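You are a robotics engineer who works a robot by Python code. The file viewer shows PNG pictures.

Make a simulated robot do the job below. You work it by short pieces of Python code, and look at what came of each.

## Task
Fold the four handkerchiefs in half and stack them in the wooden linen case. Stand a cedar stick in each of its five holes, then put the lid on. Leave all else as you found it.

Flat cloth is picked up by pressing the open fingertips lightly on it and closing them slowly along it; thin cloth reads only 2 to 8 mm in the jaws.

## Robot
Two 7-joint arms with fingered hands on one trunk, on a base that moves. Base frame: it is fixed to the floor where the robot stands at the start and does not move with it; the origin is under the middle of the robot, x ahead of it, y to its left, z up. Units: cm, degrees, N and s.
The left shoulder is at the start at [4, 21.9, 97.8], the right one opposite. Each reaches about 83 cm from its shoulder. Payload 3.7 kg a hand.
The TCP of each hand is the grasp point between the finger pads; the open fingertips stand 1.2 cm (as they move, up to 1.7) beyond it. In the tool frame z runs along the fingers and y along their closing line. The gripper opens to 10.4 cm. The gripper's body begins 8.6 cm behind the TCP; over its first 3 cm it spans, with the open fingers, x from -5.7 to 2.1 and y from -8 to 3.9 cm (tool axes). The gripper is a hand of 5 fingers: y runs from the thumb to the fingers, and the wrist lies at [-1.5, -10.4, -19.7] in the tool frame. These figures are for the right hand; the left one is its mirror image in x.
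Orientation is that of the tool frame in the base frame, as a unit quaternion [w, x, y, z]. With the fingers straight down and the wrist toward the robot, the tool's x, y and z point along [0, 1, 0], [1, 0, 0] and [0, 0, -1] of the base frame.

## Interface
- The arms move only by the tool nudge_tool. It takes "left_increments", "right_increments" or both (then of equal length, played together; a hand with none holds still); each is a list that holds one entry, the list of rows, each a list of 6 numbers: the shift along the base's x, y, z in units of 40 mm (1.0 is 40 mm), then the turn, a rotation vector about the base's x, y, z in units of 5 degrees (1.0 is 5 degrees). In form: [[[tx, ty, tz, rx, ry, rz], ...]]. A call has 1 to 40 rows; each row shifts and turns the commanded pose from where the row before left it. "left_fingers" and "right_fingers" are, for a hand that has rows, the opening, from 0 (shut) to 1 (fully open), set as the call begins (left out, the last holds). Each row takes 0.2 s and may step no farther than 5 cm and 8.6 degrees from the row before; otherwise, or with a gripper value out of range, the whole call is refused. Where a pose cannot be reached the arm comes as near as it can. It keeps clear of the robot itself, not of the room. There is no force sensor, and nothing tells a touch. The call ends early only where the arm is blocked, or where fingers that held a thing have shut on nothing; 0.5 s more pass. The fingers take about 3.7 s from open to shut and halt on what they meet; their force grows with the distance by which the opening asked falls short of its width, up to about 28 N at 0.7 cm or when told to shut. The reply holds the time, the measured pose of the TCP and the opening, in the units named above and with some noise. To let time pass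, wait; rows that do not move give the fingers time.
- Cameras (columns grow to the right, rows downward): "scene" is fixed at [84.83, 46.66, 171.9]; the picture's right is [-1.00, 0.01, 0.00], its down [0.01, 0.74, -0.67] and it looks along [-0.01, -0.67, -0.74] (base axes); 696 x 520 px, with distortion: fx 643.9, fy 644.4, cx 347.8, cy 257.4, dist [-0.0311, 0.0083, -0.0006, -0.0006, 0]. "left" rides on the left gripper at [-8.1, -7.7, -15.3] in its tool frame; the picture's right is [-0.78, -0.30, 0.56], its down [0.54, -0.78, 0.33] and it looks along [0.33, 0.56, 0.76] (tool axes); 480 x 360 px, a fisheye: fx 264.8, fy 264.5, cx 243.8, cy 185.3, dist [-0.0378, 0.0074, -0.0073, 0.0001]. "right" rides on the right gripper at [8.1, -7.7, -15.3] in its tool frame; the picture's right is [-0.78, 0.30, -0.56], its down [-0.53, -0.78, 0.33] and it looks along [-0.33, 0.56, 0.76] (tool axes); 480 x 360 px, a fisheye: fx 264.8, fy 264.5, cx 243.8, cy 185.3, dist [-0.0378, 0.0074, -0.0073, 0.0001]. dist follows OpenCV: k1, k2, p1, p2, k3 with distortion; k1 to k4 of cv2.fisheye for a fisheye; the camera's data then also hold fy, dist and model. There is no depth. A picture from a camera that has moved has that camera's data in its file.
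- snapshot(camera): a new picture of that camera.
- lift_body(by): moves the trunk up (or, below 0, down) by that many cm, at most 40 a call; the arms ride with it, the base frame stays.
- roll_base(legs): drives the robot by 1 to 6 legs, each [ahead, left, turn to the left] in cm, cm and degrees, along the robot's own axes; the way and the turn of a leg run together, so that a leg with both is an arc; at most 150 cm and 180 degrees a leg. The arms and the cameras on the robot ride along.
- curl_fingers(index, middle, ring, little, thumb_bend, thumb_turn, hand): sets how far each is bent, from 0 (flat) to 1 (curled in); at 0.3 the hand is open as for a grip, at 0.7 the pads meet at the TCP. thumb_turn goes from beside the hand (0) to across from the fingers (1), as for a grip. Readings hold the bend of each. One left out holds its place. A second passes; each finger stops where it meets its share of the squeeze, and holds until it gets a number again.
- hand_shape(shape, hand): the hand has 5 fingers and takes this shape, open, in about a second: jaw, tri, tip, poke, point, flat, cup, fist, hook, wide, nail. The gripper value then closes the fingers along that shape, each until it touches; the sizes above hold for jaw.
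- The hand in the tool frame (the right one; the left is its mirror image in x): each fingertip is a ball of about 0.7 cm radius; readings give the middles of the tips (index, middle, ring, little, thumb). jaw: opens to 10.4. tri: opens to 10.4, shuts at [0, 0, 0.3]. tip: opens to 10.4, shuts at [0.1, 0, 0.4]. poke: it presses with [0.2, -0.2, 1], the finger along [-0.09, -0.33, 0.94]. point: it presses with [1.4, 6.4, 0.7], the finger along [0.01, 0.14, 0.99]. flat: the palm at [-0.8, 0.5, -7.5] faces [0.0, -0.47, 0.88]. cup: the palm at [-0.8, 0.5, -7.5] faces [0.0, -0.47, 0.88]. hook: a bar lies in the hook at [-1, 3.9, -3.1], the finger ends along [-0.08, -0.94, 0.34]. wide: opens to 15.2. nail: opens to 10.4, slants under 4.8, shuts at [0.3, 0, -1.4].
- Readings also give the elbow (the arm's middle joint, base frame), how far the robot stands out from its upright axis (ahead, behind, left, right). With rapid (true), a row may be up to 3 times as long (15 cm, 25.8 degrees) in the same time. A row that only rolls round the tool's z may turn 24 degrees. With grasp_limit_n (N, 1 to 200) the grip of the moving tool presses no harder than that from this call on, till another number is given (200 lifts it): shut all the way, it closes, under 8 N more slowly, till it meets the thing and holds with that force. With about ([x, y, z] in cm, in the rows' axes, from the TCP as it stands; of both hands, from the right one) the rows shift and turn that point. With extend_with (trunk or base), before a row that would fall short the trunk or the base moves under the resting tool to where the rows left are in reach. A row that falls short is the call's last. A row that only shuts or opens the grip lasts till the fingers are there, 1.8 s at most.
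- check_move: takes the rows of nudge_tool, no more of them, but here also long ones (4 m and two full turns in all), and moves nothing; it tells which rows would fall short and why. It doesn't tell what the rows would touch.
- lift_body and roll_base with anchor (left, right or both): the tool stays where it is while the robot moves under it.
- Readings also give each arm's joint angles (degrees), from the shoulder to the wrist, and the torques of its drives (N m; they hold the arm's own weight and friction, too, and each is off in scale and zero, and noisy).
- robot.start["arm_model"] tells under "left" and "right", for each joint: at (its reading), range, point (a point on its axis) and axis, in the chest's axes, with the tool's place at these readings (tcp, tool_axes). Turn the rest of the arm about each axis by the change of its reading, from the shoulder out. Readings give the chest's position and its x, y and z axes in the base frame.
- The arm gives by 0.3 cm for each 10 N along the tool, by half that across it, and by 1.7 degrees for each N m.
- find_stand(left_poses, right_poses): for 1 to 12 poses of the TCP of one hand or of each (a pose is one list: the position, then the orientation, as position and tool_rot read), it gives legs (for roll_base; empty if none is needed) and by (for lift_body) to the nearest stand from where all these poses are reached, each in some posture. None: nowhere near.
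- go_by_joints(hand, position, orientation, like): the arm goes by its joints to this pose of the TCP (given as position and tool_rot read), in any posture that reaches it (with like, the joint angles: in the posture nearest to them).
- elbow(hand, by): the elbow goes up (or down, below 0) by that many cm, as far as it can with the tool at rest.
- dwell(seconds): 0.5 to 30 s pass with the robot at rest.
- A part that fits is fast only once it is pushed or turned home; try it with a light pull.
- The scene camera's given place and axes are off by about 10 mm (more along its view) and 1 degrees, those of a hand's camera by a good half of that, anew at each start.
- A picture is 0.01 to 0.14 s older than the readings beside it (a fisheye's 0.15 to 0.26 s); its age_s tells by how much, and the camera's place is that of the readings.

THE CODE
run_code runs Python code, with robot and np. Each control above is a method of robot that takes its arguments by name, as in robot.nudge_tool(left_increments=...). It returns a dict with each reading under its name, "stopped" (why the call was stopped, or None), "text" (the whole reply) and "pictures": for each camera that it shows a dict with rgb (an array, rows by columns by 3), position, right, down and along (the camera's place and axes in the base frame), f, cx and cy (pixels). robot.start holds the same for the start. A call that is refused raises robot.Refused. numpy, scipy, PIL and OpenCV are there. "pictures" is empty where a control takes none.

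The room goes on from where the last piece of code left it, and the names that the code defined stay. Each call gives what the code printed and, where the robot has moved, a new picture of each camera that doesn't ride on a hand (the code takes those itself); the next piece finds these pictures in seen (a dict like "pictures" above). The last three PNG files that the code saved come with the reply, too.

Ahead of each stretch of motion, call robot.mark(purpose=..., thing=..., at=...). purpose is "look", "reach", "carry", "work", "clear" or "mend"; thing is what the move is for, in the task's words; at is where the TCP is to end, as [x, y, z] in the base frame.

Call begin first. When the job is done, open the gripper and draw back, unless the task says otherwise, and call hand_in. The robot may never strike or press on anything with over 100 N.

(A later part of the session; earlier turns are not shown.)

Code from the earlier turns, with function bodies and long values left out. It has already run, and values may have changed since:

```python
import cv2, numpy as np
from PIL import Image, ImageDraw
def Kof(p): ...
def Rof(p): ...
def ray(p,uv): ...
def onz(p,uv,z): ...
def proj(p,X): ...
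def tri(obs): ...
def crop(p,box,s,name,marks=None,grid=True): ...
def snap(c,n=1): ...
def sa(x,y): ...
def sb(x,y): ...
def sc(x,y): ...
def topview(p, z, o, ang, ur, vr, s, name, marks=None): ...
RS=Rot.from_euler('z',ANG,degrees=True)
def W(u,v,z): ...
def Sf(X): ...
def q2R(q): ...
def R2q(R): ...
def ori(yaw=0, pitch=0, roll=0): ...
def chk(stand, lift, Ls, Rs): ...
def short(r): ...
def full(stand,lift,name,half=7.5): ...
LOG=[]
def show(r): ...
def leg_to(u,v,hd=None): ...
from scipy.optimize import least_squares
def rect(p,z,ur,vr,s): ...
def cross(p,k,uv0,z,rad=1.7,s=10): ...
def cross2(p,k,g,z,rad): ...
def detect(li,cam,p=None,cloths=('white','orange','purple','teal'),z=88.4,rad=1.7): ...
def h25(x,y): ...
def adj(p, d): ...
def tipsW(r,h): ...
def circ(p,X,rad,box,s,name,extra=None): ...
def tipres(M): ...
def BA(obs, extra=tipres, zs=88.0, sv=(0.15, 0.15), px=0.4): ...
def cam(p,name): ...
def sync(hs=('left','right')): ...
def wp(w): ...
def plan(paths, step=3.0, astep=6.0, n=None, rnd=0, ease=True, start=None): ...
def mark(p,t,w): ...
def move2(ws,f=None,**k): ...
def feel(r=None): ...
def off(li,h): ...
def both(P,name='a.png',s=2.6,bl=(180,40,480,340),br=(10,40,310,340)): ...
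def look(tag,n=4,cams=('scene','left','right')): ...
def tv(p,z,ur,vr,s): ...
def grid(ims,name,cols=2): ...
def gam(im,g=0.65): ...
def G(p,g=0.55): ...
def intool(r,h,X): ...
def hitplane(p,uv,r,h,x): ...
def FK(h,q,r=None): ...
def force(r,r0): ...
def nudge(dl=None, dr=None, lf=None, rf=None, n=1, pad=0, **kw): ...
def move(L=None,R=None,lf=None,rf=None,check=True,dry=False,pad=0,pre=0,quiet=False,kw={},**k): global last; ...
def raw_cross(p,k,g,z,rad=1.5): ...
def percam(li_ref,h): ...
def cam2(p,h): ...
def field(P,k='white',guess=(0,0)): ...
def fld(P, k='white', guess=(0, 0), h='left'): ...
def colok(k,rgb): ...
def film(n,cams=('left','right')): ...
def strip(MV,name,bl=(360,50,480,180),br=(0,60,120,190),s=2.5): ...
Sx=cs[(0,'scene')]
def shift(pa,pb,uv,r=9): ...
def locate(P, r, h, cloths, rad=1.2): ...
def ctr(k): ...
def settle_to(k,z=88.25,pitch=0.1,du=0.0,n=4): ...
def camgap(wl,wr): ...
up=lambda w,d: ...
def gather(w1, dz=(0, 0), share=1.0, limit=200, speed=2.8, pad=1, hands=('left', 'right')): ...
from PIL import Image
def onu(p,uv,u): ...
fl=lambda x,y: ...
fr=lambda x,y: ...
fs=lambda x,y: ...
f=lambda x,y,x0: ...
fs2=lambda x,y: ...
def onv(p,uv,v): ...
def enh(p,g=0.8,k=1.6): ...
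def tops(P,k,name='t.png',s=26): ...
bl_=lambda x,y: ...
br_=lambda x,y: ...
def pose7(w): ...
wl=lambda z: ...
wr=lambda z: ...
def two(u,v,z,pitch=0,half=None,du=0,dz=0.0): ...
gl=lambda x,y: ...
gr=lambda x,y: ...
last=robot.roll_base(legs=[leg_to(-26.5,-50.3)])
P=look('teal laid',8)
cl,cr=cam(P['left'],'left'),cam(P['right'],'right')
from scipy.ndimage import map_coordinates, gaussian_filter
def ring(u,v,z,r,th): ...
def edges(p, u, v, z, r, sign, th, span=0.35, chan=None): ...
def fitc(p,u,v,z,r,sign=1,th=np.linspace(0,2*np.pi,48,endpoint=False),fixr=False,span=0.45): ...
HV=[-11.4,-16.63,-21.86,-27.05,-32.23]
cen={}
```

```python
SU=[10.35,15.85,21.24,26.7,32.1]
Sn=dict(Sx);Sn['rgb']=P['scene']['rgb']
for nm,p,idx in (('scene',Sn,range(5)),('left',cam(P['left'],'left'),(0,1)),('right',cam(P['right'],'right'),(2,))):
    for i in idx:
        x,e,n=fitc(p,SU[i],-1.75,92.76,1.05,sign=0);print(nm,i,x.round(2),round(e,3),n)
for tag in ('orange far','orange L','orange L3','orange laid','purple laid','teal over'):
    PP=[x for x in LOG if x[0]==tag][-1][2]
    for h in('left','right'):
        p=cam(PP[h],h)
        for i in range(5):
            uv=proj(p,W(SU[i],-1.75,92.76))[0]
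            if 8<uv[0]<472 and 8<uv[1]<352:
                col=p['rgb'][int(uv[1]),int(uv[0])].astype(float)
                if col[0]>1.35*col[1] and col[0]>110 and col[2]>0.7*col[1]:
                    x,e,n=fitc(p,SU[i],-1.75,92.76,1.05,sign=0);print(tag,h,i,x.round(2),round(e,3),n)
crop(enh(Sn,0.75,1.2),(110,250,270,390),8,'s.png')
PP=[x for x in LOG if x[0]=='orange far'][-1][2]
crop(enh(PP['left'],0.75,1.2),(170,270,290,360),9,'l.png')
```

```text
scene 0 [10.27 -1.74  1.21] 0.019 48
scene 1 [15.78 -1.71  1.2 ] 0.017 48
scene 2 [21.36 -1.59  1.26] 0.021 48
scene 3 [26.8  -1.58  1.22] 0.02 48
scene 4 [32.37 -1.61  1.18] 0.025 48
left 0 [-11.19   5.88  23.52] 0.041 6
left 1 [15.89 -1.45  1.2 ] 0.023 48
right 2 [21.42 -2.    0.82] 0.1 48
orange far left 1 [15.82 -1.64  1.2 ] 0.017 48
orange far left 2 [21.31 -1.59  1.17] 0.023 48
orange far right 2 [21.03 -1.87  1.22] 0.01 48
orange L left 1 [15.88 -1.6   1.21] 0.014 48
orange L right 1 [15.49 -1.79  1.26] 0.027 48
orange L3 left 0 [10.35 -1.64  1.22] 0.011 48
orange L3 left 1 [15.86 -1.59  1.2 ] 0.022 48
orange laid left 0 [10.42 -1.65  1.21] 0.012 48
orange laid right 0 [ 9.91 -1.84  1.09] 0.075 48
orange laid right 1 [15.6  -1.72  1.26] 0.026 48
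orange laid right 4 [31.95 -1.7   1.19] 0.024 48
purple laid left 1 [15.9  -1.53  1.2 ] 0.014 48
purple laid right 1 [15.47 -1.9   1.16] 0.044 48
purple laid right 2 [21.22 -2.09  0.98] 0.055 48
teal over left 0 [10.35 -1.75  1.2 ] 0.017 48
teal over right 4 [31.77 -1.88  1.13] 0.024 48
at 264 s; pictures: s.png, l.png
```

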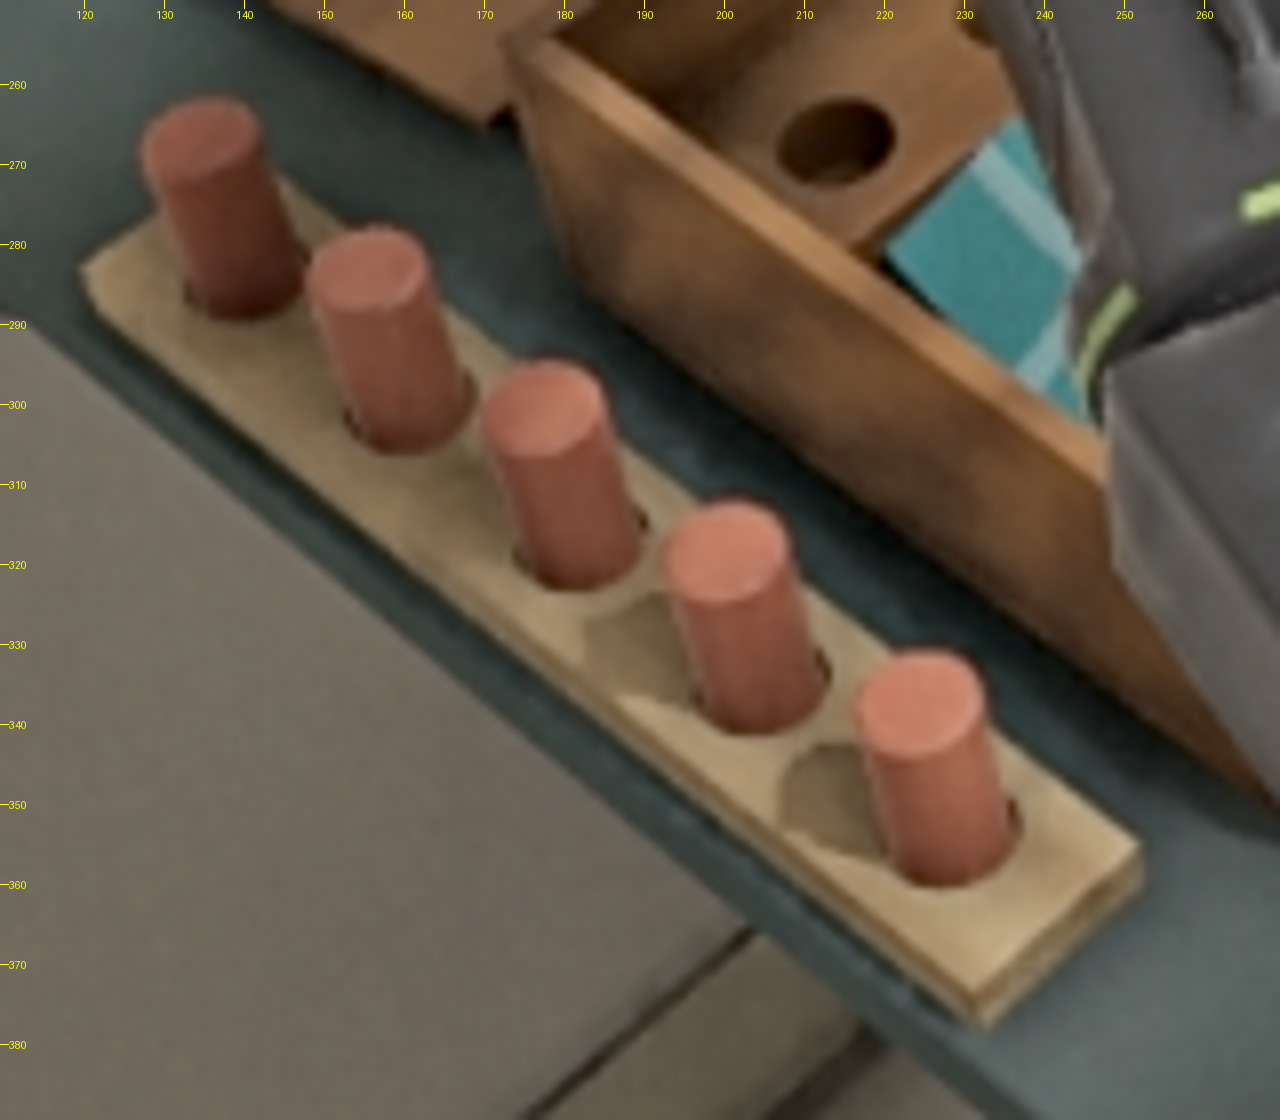

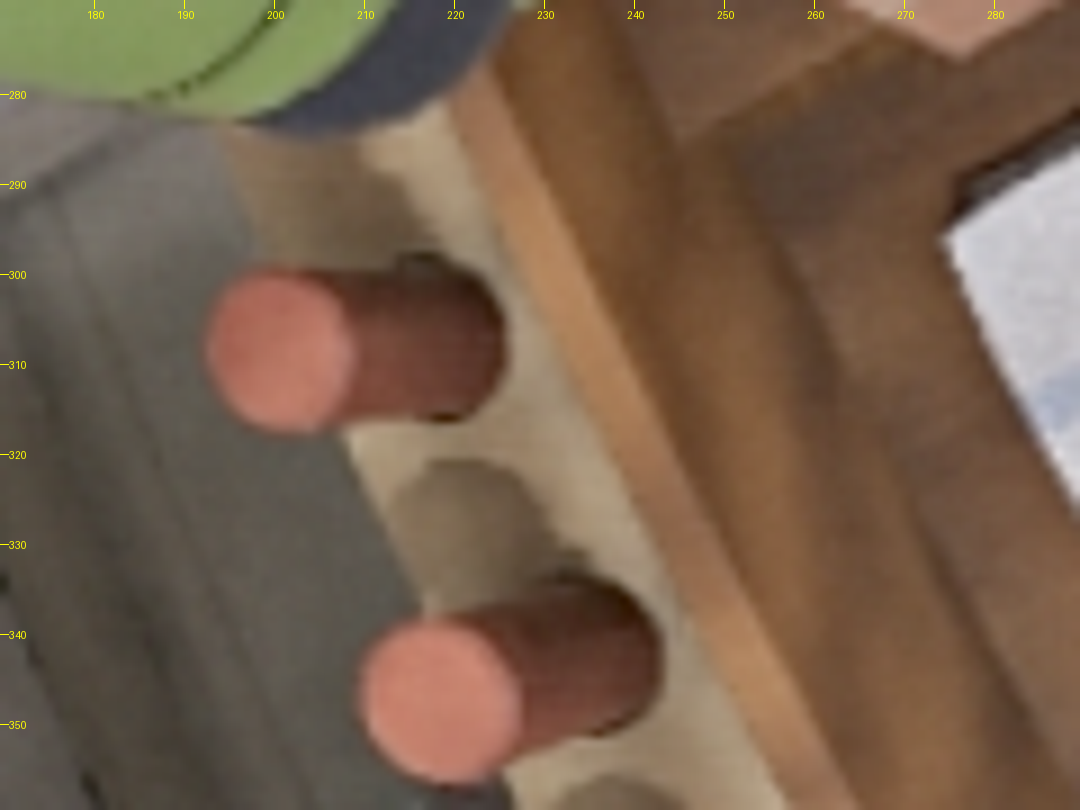

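```python
def side(p,r,h,x0=0,yr=(-9,9),zr=(-12,2),s=45):
    R=q2R(r[h+'_tool_rot']);T=np.array(r[h+'_position'])
    ys=np.arange(yr[0],yr[1],1/s);zs=np.arange(zr[0],zr[1],1/s);Y,Z=np.meshgrid(ys,zs)
    uv=proj(p,R.apply(np.c_[np.full(Y.size,x0),Y.ravel(),Z.ravel()])+T).astype(np.float32)
    im=Image.fromarray(cv2.remap(p['rgb'],uv[:,0].reshape(Y.shape),uv[:,1].reshape(Y.shape),cv2.INTER_CUBIC));d=ImageDraw.Draw(im)
    for y in range(yr[0],yr[1]):
        d.text(((y-yr[0])*s,0),str(y),fill=(255,255,0))
        for z in range(zr[0],zr[1]): d.ellipse([(y-yr[0])*s-1,(z-zr[0])*s-1,(y-yr[0])*s+1,(z-zr[0])*s+1],fill=(255,255,0))
    for z in range(zr[0],zr[1]): d.text((0,(z-zr[0])*s),str(z),fill=(255,255,0))
    for t in r[h+'_fingertips']: d.ellipse([(t[1]-.7-yr[0])*s,(t[2]-.7-zr[0])*s,(t[1]+.7-yr[0])*s,(t[2]+.7-zr[0])*s],outline=(255,0,0))
    return np.array(im)
tag,r_,PP=[x for x in LOG if x[0]=='teal straddle'][-1]
print(r_['left_fingertips'],r_['right_fingertips'])
grid([side(G(cam(PP['right'],'right'),0.65),r_,'left'),side(G(cam(PP['left'],'left'),0.65),r_,'right')],'t.png')
```

```text
[[-0.02, 2.09, 0.37], [0.96, -0.4, -4.7], [2.49, -0.74, -5.56], [3.61, -0.74, -6.22], [-0.06, -2.13, 0.28]] [[0.0, 1.81, 0.36], [-0.78, -0.4, -4.69], [-2.55, -0.73, -5.5], [-3.69, -0.85, -6.18], [-0.01, -2.02, 0.27]]
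at 264 s; pictures: t.png
```

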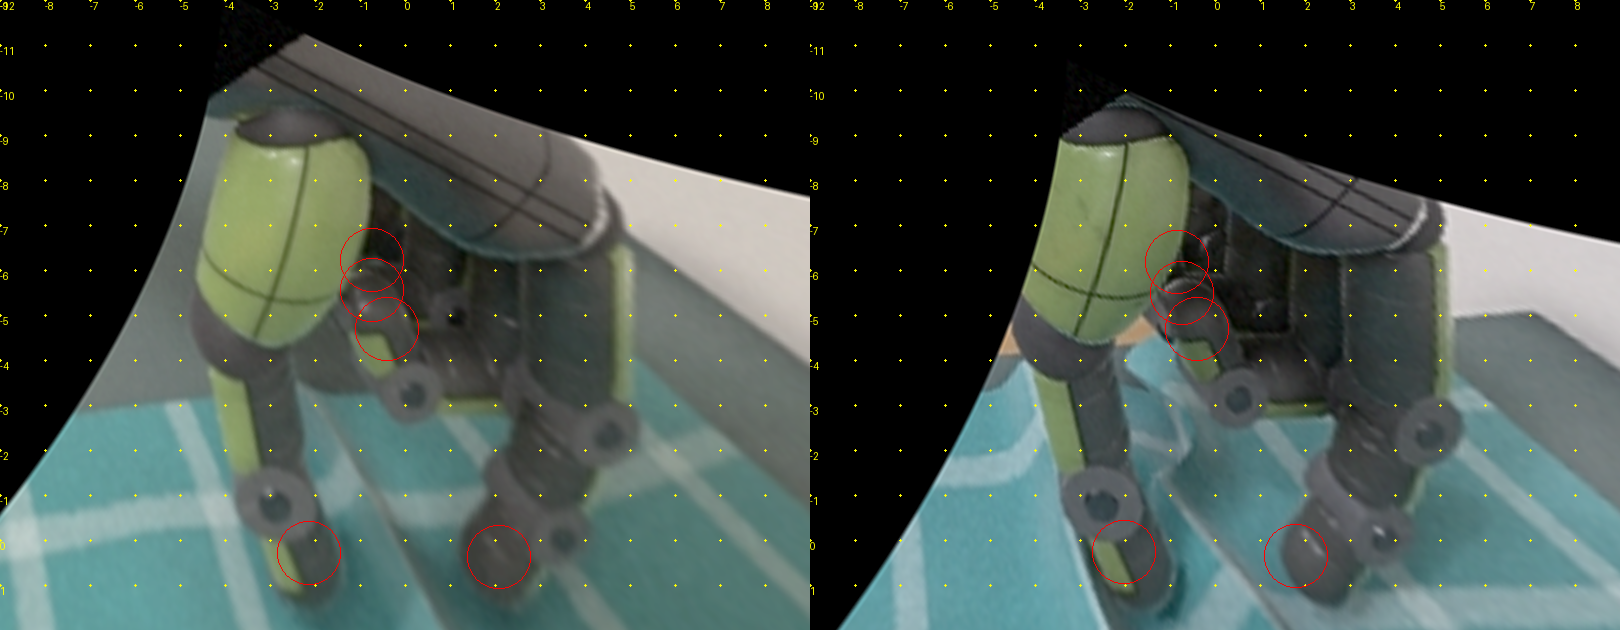

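```python
SU=[10.3,15.8,21.3,26.8,32.3];SV=-1.68;HU=[24.28,24.31,24.34,24.38,24.42];HV=[-11.4,-16.6,-21.8,-27.0,-32.2]
for YW in (55,45):
    ws=[]
    for i in range(5):
        ws+=[(SU[i],SV,101,YW,0,0),(SU[i],SV,92.3,YW,0,0),(SU[i],SV,101.5,YW,0,0),(HU[i],HV[i],101.5,YW,0,0),(HU[i],HV[i],93.5,YW,0,0),(HU[i],HV[i],101,YW,0,0)]
    rows,end=plan({'left':ws,'right':[(18,-60,106,6,3,9)]*len(ws)},step=12,astep=24,ease=False)
    r=robot.check_move(left_increments=[rows['left']],right_increments=[rows['right']]);print(YW,len(rows['left']),short(r))
print(last['text'])
```

```text
55 33 every row is in reach
45 33 every row is in reach
clock: 263.7
left_position: [102.88, -23.33, 102.49]
left_tool_rot: [-0.011, 0.921, 0.375, -0.106]
left_grip_width: 2.32
left_shape: tip
left_bend: [0.62, 0.93, 0.95, 0.96, 0.61, 1.0]
left_fingertips: [[0.07, 1.74, 0.28], [0.85, -0.45, -4.69], [2.54, -0.67, -5.44], [3.67, -0.78, -6.23], [-0.01, -1.86, 0.26]]
left_joint angles: [84.7, 80.7, -73.9, 106.9, 90.3, -67.8, 23.7]
left_joint torques: [9.27, 1.63, 5.78, -0.03, 0.1, 0.5, -0.07]
left_elbow: [86.7, 11.62, 117.31]
right_position: [92.94, -34.88, 102.45]
right_tool_rot: [-0.092, 0.881, 0.461, 0.061]
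right_grip_width: 1.9
right_shape: tip
right_bend: [0.62, 0.93, 0.95, 0.96, 0.63, 1.0]
right_fingertips: [[0.03, 1.73, 0.42], [-0.81, -0.35, -4.81], [-2.52, -0.7, -5.58], [-3.76, -0.77, -6.19], [0.0, -1.74, 0.3]]
right_joint angles: [100.9, -9.7, -92.0, 78.8, -109.3, 76.0, -88.5]
right_joint torques: [11.15, 1.63, 6.02, -2.8, -0.33, -0.02, 0.02]
right_elbow: [61.89, -55.4, 123.19]
left joints allow a turn about the tool's z of: [110.0, -170.0]
right joints allow a turn about the tool's z of: [30.0, -60.0]
trunk travel left (down, up): [-41.0, 6.1]
robot x, y, heading: [44.81, -22.21, -39.1]
stands out: [51.0, 34.0, 60.0, 28.0]
chest position: [44.97, -22.17, 117.31]
chest axes: [[0.7734, -0.6339, -0.0018], [0.6339, 0.7734, -0.0027], [0.0031, 0.0009, 1.0]]
at 264 s; pictures: scene
```

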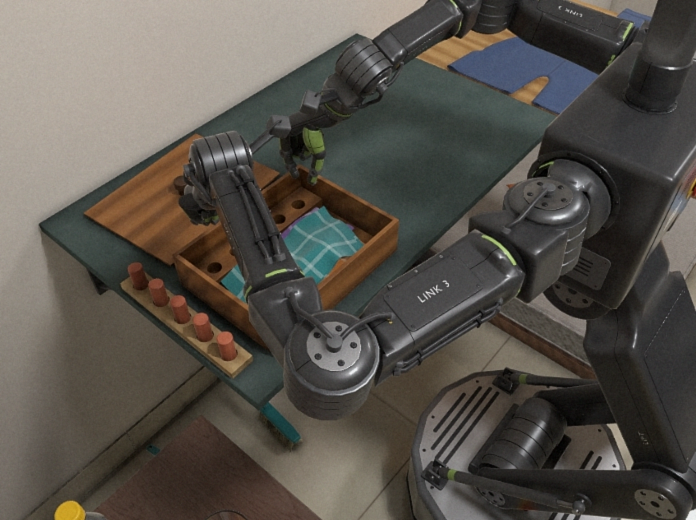

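```python
YW=55;WO=3.8/10.4
mark('reach','cedar stick',(SU[0],SV,92.3))
move(L=[(13,-5,101.5,35,2,-4),(SU[0],SV,99,YW,0,0),(SU[0],SV,94.6,YW,0,0)],R=[(18,-50,105,3,3,9),(18,-60,106,0,2,9),(18,-64,106,0,2,9)],lf=WO,step=3,astep=7,rnd=2.5)
P=look('s0 hover',6,cams=('scene','left'));free=last
p=cam(P['left'],'left')
for i in range(3):
    x,e,n=fitc(p,SU[i],SV,92.76,1.2,sign=0);print(i,x.round(2),round(e,3),n)
crop(enh(P['left'],0.75,1.2),(120,80,400,340),4.5,'l.png')
```

```text
stopped None t 267.0 base [44.81, -22.21, -39.1] baseS [-26.35 -50.29] chest z 117.34
  left [10.39 -1.84 94.55] ypr [54.78  0.12  0.34] w 4.03 q [73.1, 92.9, -79.9, 124.0, 49.7, -82.5, 89.6]
  right [ 17.99 -64.19 106.  ] ypr [0.05 2.18 8.97] w 1.9 q [105.8, 53.7, -90.5, 125.6, -107.0, 77.3, -100.9]
0 [10.35 -1.66  1.19] 0.022 48
1 [15.88 -1.64  1.19] 0.027 48
2 [21.31 -1.61  1.18] 0.012 48
at 267 s; pictures: scene, l.png
```

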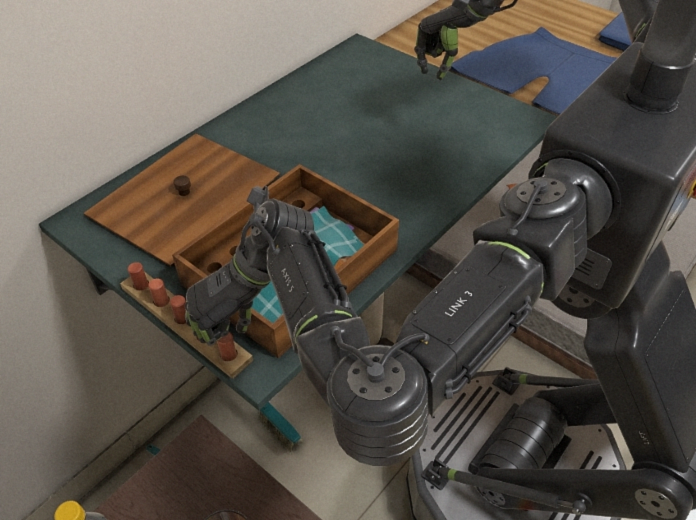

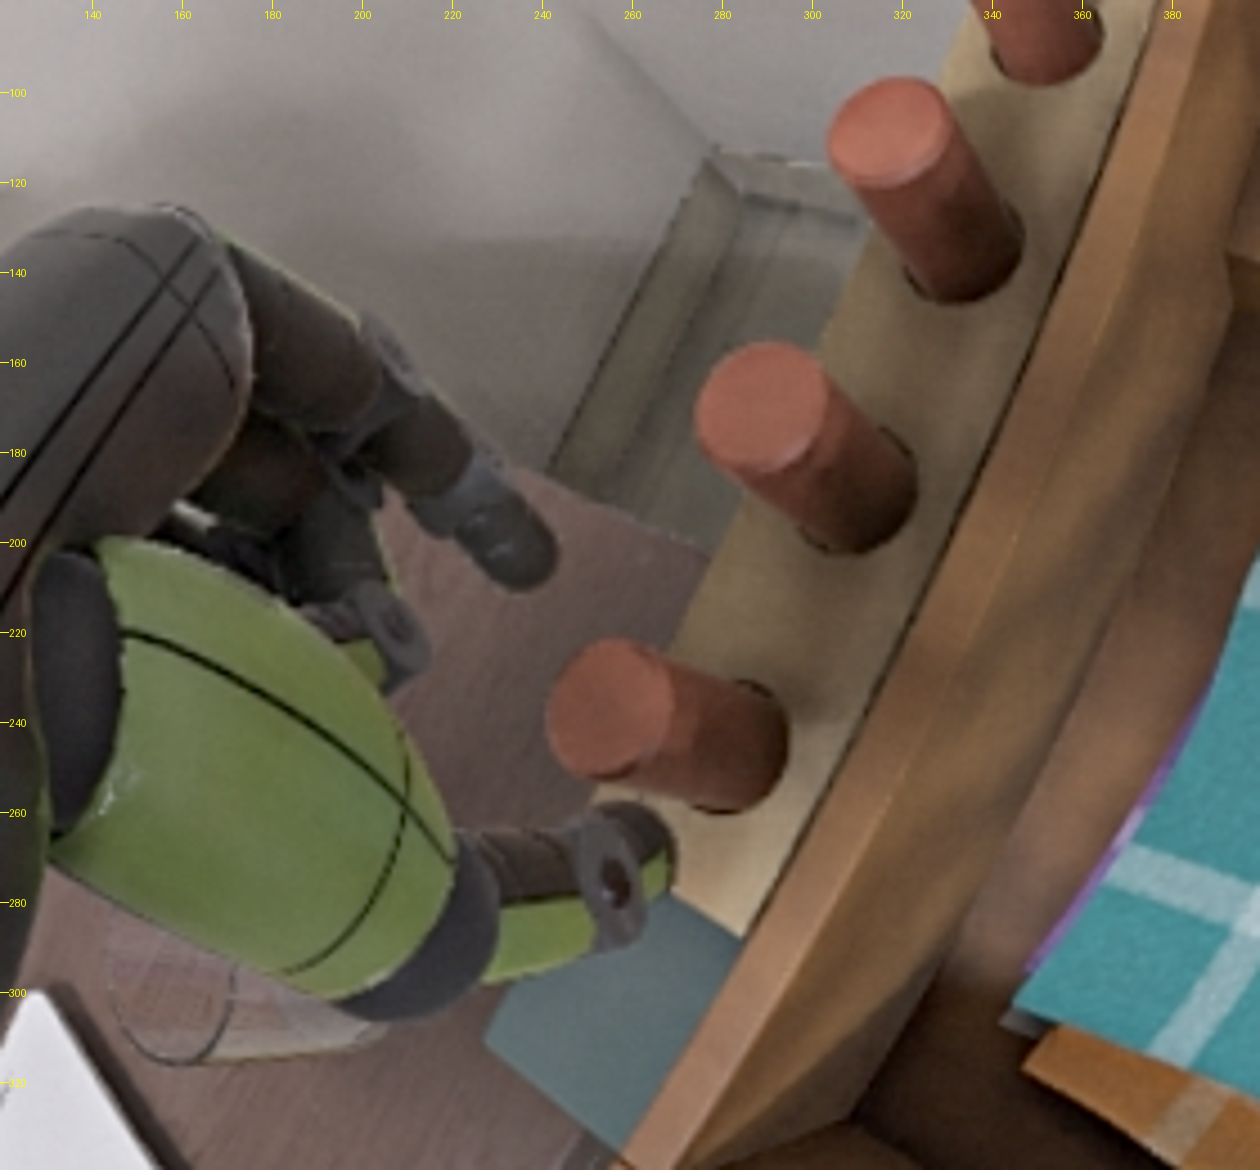

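```python
def told(h='left'): return Sf(last[h+'_position'])
tg=np.array([10.35,-1.66,92.3]);d=tg-told()
nudge(d*[0.8,0.8,1],None,n=3,pad=1)
P=look('s0 down',6,cams=('scene','left'));p=cam(P['left'],'left')
x,e,n=fitc(p,10.35,-1.66,92.76,1.19,sign=0,span=0.3);print(x.round(2),round(e,3),n,'in tool',intool(last,'left',W(x[0],x[1],92.76)))
print(last['left_fingertips'][0],last['left_fingertips'][4])
circ(enh(p,0.75,1.2),tipsW(last,'left')[[0,4]],0.7,(190,160,330,300),8,'l.png')
```

```text
stopped None t 268.0 base [44.81, -22.21, -39.1] baseS [-26.35 -50.29] chest z 117.34
  left [10.33 -1.73 92.33] ypr [54.78  0.12  0.34] w 4.03 q [70.5, 92.5, -81.9, 123.3, 46.7, -79.4, 92.0]
  right [ 18.01 -64.17 106.  ] ypr [-0.1   2.19  8.96] w 1.9 q [105.8, 53.6, -90.5, 125.6, -107.0, 77.4, -100.8]
[10.35 -1.74  1.18] 0.016 48 in tool [-0.01 -0.   -0.43]
[0.09, 2.65, 0.41] [-0.01, -2.8, 0.34]
at 268 s; pictures: scene, l.png
```

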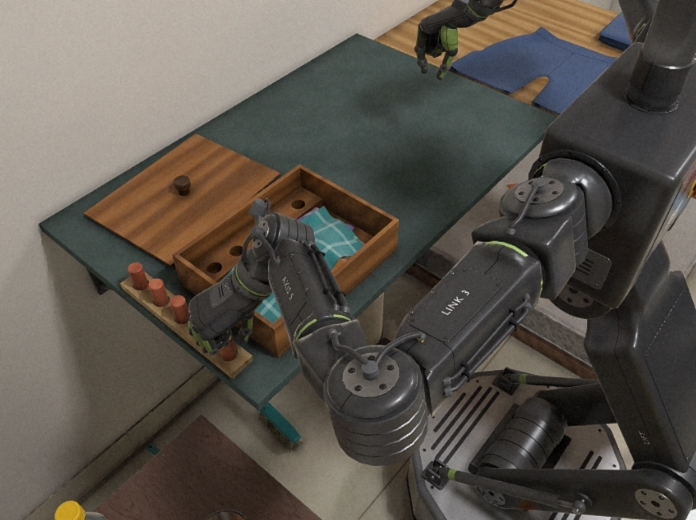

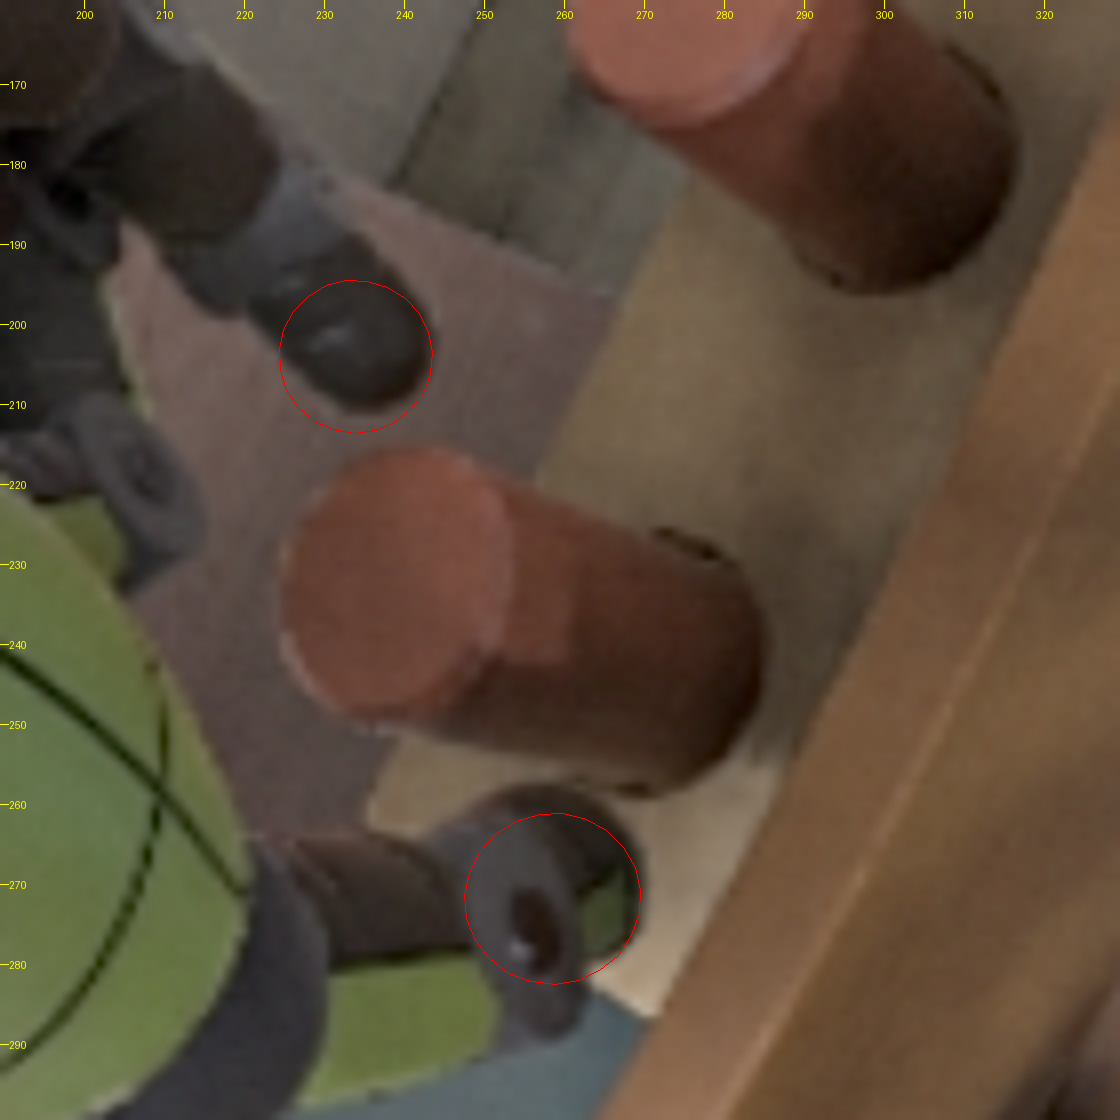

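```python
nudge((0,0,0),None,lf=0,n=1,pad=4,grasp_limit_n=9)
print(last['left_fingertips'][0],last['left_fingertips'][4])
P1=look('s0 shut',6,cams=('left',));p=cam(P1['left'],'left')
crop(enh(p,0.7,1.2),(190,160,330,300),6,'a.png')
mark('carry','cedar stick',(HU[0],HV[0],94))
if 1.9<last['left_grip_width']<2.8:
    nudge((0,0,2),None,n=3);
    P=look('s0 up',6,cams=('left',));p=cam(P['left'],'left');crop(enh(p,0.7,1.2),(190,160,330,300),6,'l.png')
    print(last['left_fingertips'][0],last['left_fingertips'][4])
```

```text
stopped None t 270.6 base [44.81, -22.21, -39.1] baseS [-26.35 -50.29] chest z 117.34
  left [10.33 -1.73 92.35] ypr [54.78  0.12  0.34] w 2.2 q [70.5, 92.5, -81.9, 123.4, 46.8, -79.4, 92.0]
  right [ 18.   -64.18 105.99] ypr [-0.1   2.19  8.96] w 1.9 q [105.8, 53.6, -90.5, 125.6, -107.0, 77.4, -100.8]
[-0.12, 1.79, 0.35] [-0.01, -1.55, 0.27]
stopped None t 272.2 base [44.81, -22.21, -39.1] baseS [-26.35 -50.29] chest z 117.34
  left [10.38 -1.66 94.26] ypr [54.78  0.12  0.34] w 2.2 q [72.1, 93.1, -79.5, 123.7, 49.4, -81.7, 89.6]
  right [ 18.   -64.18 105.99] ypr [-0.1   2.19  8.96] w 1.9 q [105.8, 53.6, -90.5, 125.6, -107.0, 77.4, -100.8]
[-0.12, 1.79, 0.35] [-0.01, -1.55, 0.27]
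at 272 s; pictures: scene, a.png, l.png
```

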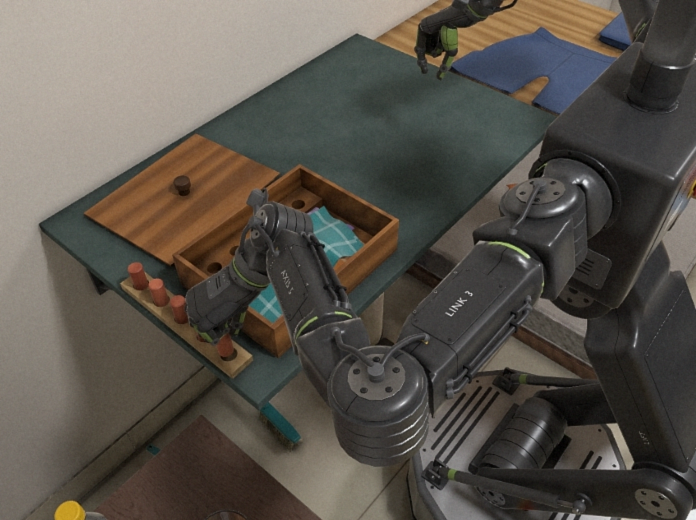

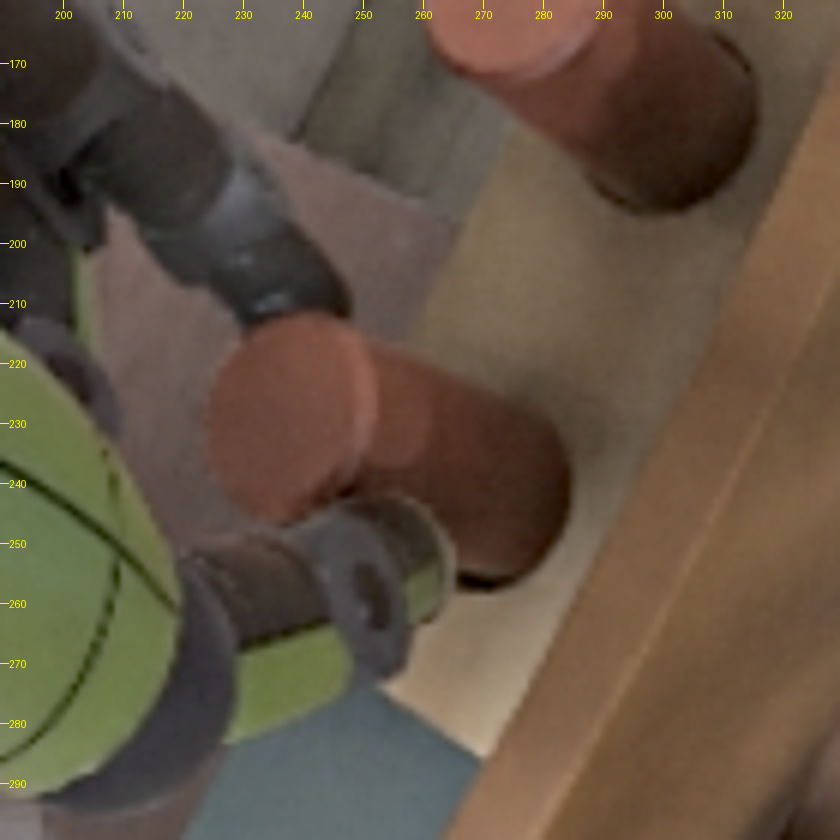

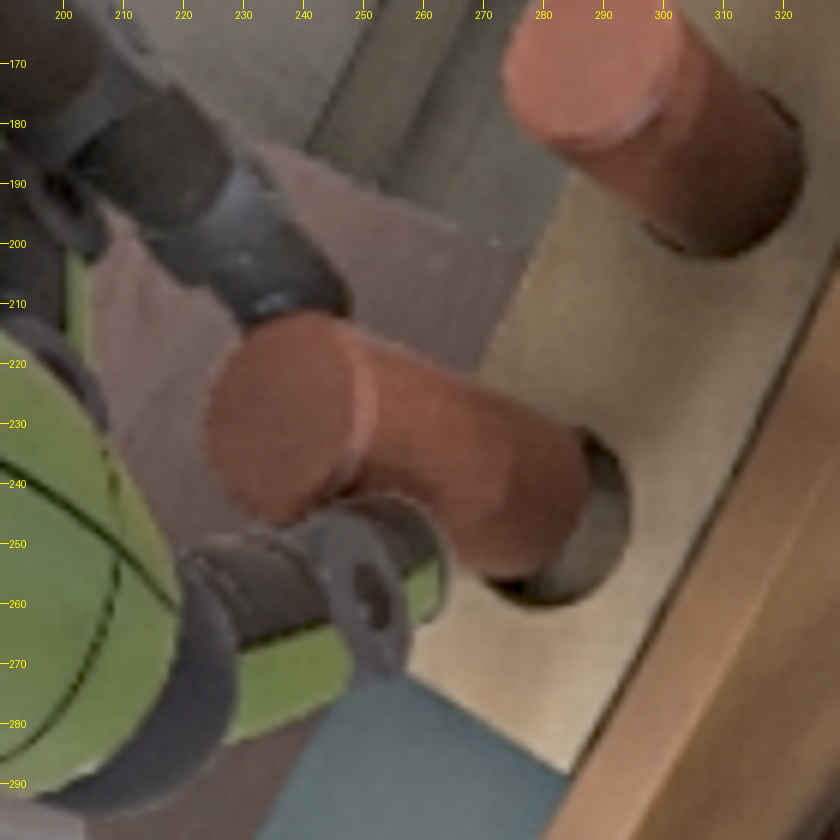

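```python
move(L=[(10.4,-1.7,101.8,YW,0,0),(17,-7,102.3,YW,0,0),(HU[0]-0.1,HV[0]-0.15,101.8,YW,0,0),(HU[0]-0.1,HV[0]-0.15,96.8,YW,0,0)],step=2.5,rnd=1.5)
P=look('s0 over',8,cams=('scene','left'));p=cam(P['left'],'left')
crop(enh(p,0.7,1.2),(200,150,380,310),7,'l.png')
crop(enh(P['scene'],0.7,1.2),(160,200,300,320),7,'s.png')
```

```text
stopped None t 275.4 base [44.81, -22.21, -39.1] baseS [-26.35 -50.29] chest z 117.27
  left [ 24.26 -11.7   96.69] ypr [54.94 -0.2   0.3 ] w 2.2 q [80.8, 60.6, -79.5, 104.1, 49.0, -97.0, 93.2]
  right [ 18.02 -64.21 105.92] ypr [-0.1   2.19  8.96] w 1.9 q [106.1, 53.6, -90.8, 125.8, -106.9, 77.3, -100.6]
at 275 s; pictures: scene, l.png, s.png
```

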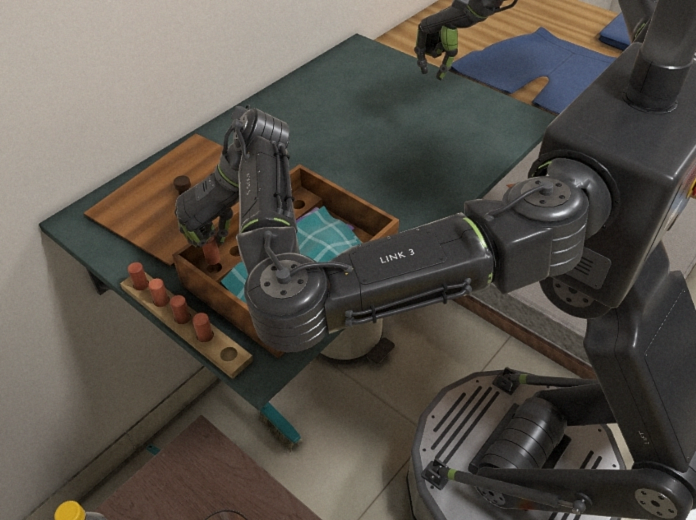

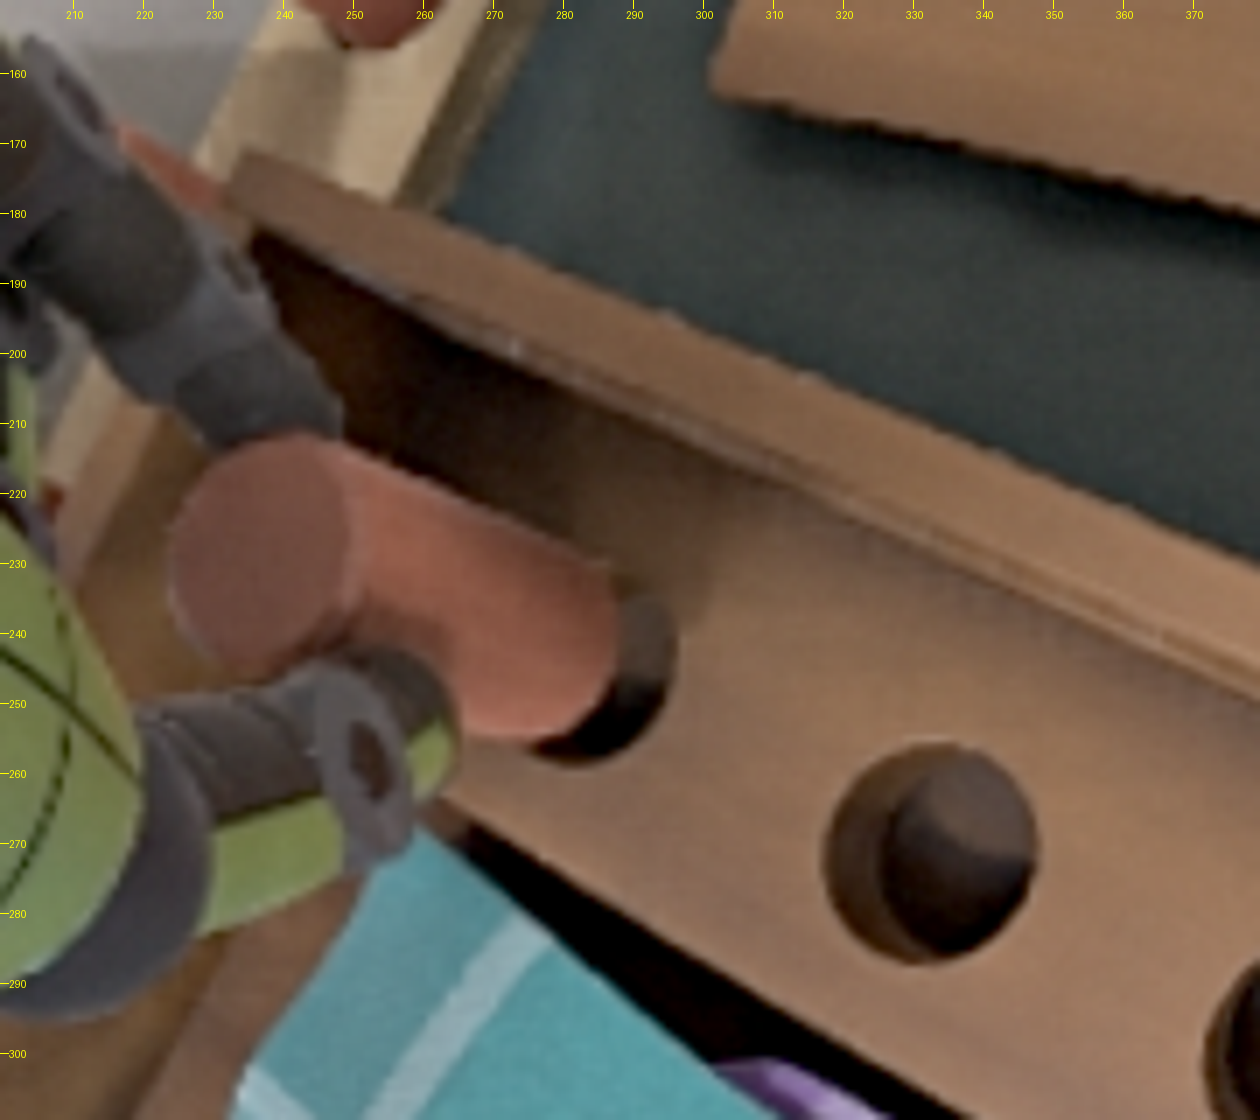

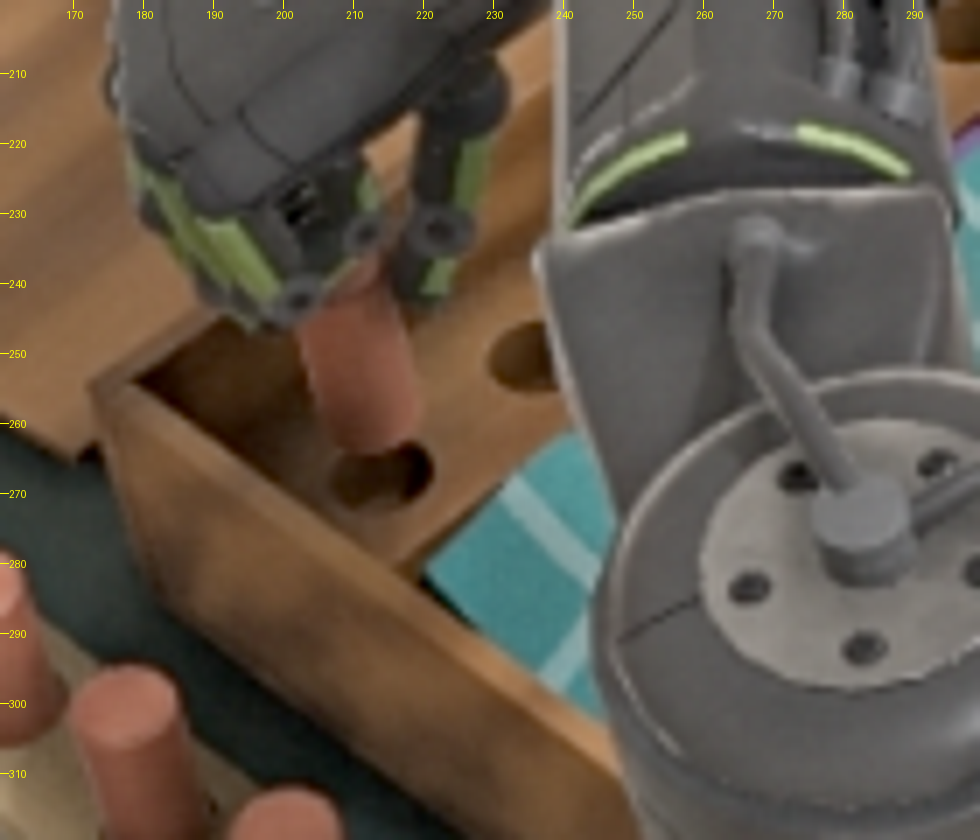

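```python
RST=1.19
def outline(p,B,a,L,parts=('side','foot','top'),srange=(0.05,0.95)):
    C=np.array(p['position'],float);d=C-B;dp=d-a*(d@a);D=np.linalg.norm(dp);e1=dp/D;e2=np.cross(a,e1);t0=np.arccos(RST/D);X=[];N=[]
    nv=lambda t:np.cos(t)*e1+np.sin(t)*e2
    if 'side' in parts:
        for sg in(1,-1):
            for s in np.linspace(*srange,16):X.append(B+RST*nv(sg*t0)+a*L*s);N.append(nv(sg*t0))
    if 'foot' in parts:
        for t in np.linspace(-t0,t0,22)[1:-1]:X.append(B+RST*nv(t));N.append(nv(t)-a*np.cos(t))
    if 'top' in parts:
        for t in np.linspace(t0,2*np.pi-t0,22)[1:-1]:X.append(B+a*L+RST*nv(t));N.append(nv(t)-a*np.cos(t))
    X=np.array(X);uv=proj(p,X);n=proj(p,X+0.05*np.array(N))-uv
    return uv,n/np.linalg.norm(n,axis=1,keepdims=True)
def findedge(p,uv,n,span):
    a=np.sqrt(p['rgb'].astype(float));s=np.arange(-span,span+.01,0.25);q=uv[None]+s[:,None,None]*n[None]
    I=np.stack([map_coordinates(a[...,k],[q[...,1],q[...,0]],order=3) for k in range(3)],-1)
    F=np.stack([I.sum(-1)/3,(I[...,0]-I[...,1])*1.5],-1)
    g=np.linalg.norm(np.gradient(gaussian_filter(F,(2,0,0),mode='nearest'),axis=0),axis=-1);out=np.zeros(len(uv));w=np.zeros(len(uv))
    for j in range(len(uv)):
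        i=int(np.argmax(g[:,j]))
        if 1<i<len(s)-2:
            out[j]=s[i]+0.25*0.5*(g[i-1,j]-g[i+1,j])/(g[i-1,j]-2*g[i,j]+g[i+1,j])
            ci=I[max(i-8,0),j]**2;co=I[min(i+8,len(s)-1),j]**2
            red=lambda c:c[0]>1.3*c[1] and c[2]>0.68*c[1] and c[0]>45
            w[j]=min(g[i,j]/0.12,1)*(1 if red(ci) and not (co[0]<1.25*co[1] and co.max()<110 and co.min()>25) else 0)
    return uv+out[:,None]*n,w
def unpack(x): 
    a=RS.apply([np.tan(np.radians(x[3])),np.tan(np.radians(x[4])),1.]);return W(*x[:3]),a/np.linalg.norm(a),x[5]
def fitstick(views,x0,prior,name=None):
    x=np.array(x0,float)
    for span in (5,3.5,2.5,2.5):
        E=[]
        for p,parts,sr,wt in views:
            uv,n=outline(p,*unpack(x),parts,sr);e,w=findedge(p,uv,n,span);E.append((e,n,w))
        def f(y):
            o=[]
            for (p,parts,sr,wt),(e,n,w) in zip(views,E):
                uv,_=outline(p,*unpack(y),parts,sr);o.append(wt*w*np.sum((uv-e)*n,1)/0.3)
            return np.concatenate(o+[prior(y)])
        s=least_squares(f,x,loss='soft_l1',f_scale=1);x=s.x
    sd=np.sqrt(np.diag(np.linalg.pinv(s.jac.T@s.jac)))
    if name:
        ims=[]
        for (p,parts,sr,wt),(e,n,w) in zip(views,E):
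            uv,_=outline(p,*unpack(x),parts,sr);c0=uv.mean(0).astype(int);hw=48 if p['model']=='fisheye' else 24;S=768/(2*hw)
            im=Image.fromarray(gam(p['rgb'],0.7)).crop((c0[0]-hw,c0[1]-hw,c0[0]+hw,c0[1]+hw)).resize((768,768),Image.BICUBIC);d=ImageDraw.Draw(im)
            for q,qe,ww in zip(uv,e,w):
                X,Y=(q-c0+hw+.5)*S;d.ellipse([X-2,Y-2,X+2,Y+2],fill=(0,255,0))
                if ww>0.2: X,Y=(qe-c0+hw+.5)*S;d.ellipse([X-1.5,Y-1.5,X+1.5,Y+1.5],fill=(0,0,255))
            ims.append(np.array(im))
        Image.fromarray(np.hstack(ims)).save(name)
    return x,sd
def shifted(p,d): q=dict(p);q['position']=np.array(p['position'])+RS.apply([d[0],d[1],0]);return q
# holes as the scene camera sees them (clear picture)
Sc=dict(Sx);Sc['rgb']=np.mean([x[2]['scene']['rgb'] for x in LOG if x[0] in('teal hover','teal touch','teal g1','teal hop','teal straddle')],0).astype(np.uint8)
HS=[fitc(Sc,HU[i],HV[i],90.1,1.25)[0] for i in range(5)];print(np.round(HS,2))
for i in range(3):
    x,e,n=fitc(p,HU[i]+.1,HV[i],90.1,1.25,**(dict(th=np.radians(np.linspace(-150,-50,20)),fixr=True,span=0.3) if i==0 else {}));print(i,x.round(2),round(e,3),n)
```

```text
[[ 24.33 -11.44   1.25]
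 [ 24.36 -16.63   1.24]
 [ 24.42 -21.85   1.24]
 [ 24.43 -27.02   1.24]
 [ 24.48 -32.26   1.24]]
0 [ 24.37 -11.33   1.25] 0.01 20
1 [ 24.37 -16.52   1.28] 0.007 48
2 [ 24.4  -21.74   1.29] 0.004 48
at 275 s; pictures: none, as the robot has not moved
```

```python
HS=np.array(HS)[:,:2];k=np.arange(5);HSl=np.c_[np.polyval(np.polyfit(k,HS[:,0],1),k),np.polyval(np.polyfit(k,HS[:,1],1),k)]
hole=np.array([24.34,-11.31])
Sn=dict(Sx);Sn['rgb']=P['scene']['rgb'];Sn=shifted(Sn,hole-HSl[0])
T=told();ztop=T[2]+0.42
pr=lambda y:np.array([(y[2]+y[5]-ztop)/0.15,y[3]/6,y[4]/6])
x0=[T[0]+.1,T[1]+.2,ztop-5.4,0,0,5.4]
for views in ([(p,('side','foot','top'),(0.05,0.95),1)],[(p,('side','foot','top'),(0.05,0.95),1),(Sn,('side','foot'),(0.03,0.5),1)]):
    x,sd=fitstick(views,x0,pr,'f.png');print(x.round(2),sd.round(2),'hole-foot',(hole-x[:2]).round(2))
```

```text
[ 24.5  -11.71  92.36   0.3   -2.27   5.18] [0.02 0.08 0.16 0.32 1.98 0.2 ] hole-foot [-0.16  0.4 ]
[ 24.46 -11.46  91.85   0.67  -2.96   5.47] [0.01 0.03 0.04 0.22 0.93 0.1 ] hole-foot [-0.12  0.15]
at 275 s; pictures: f.png
```

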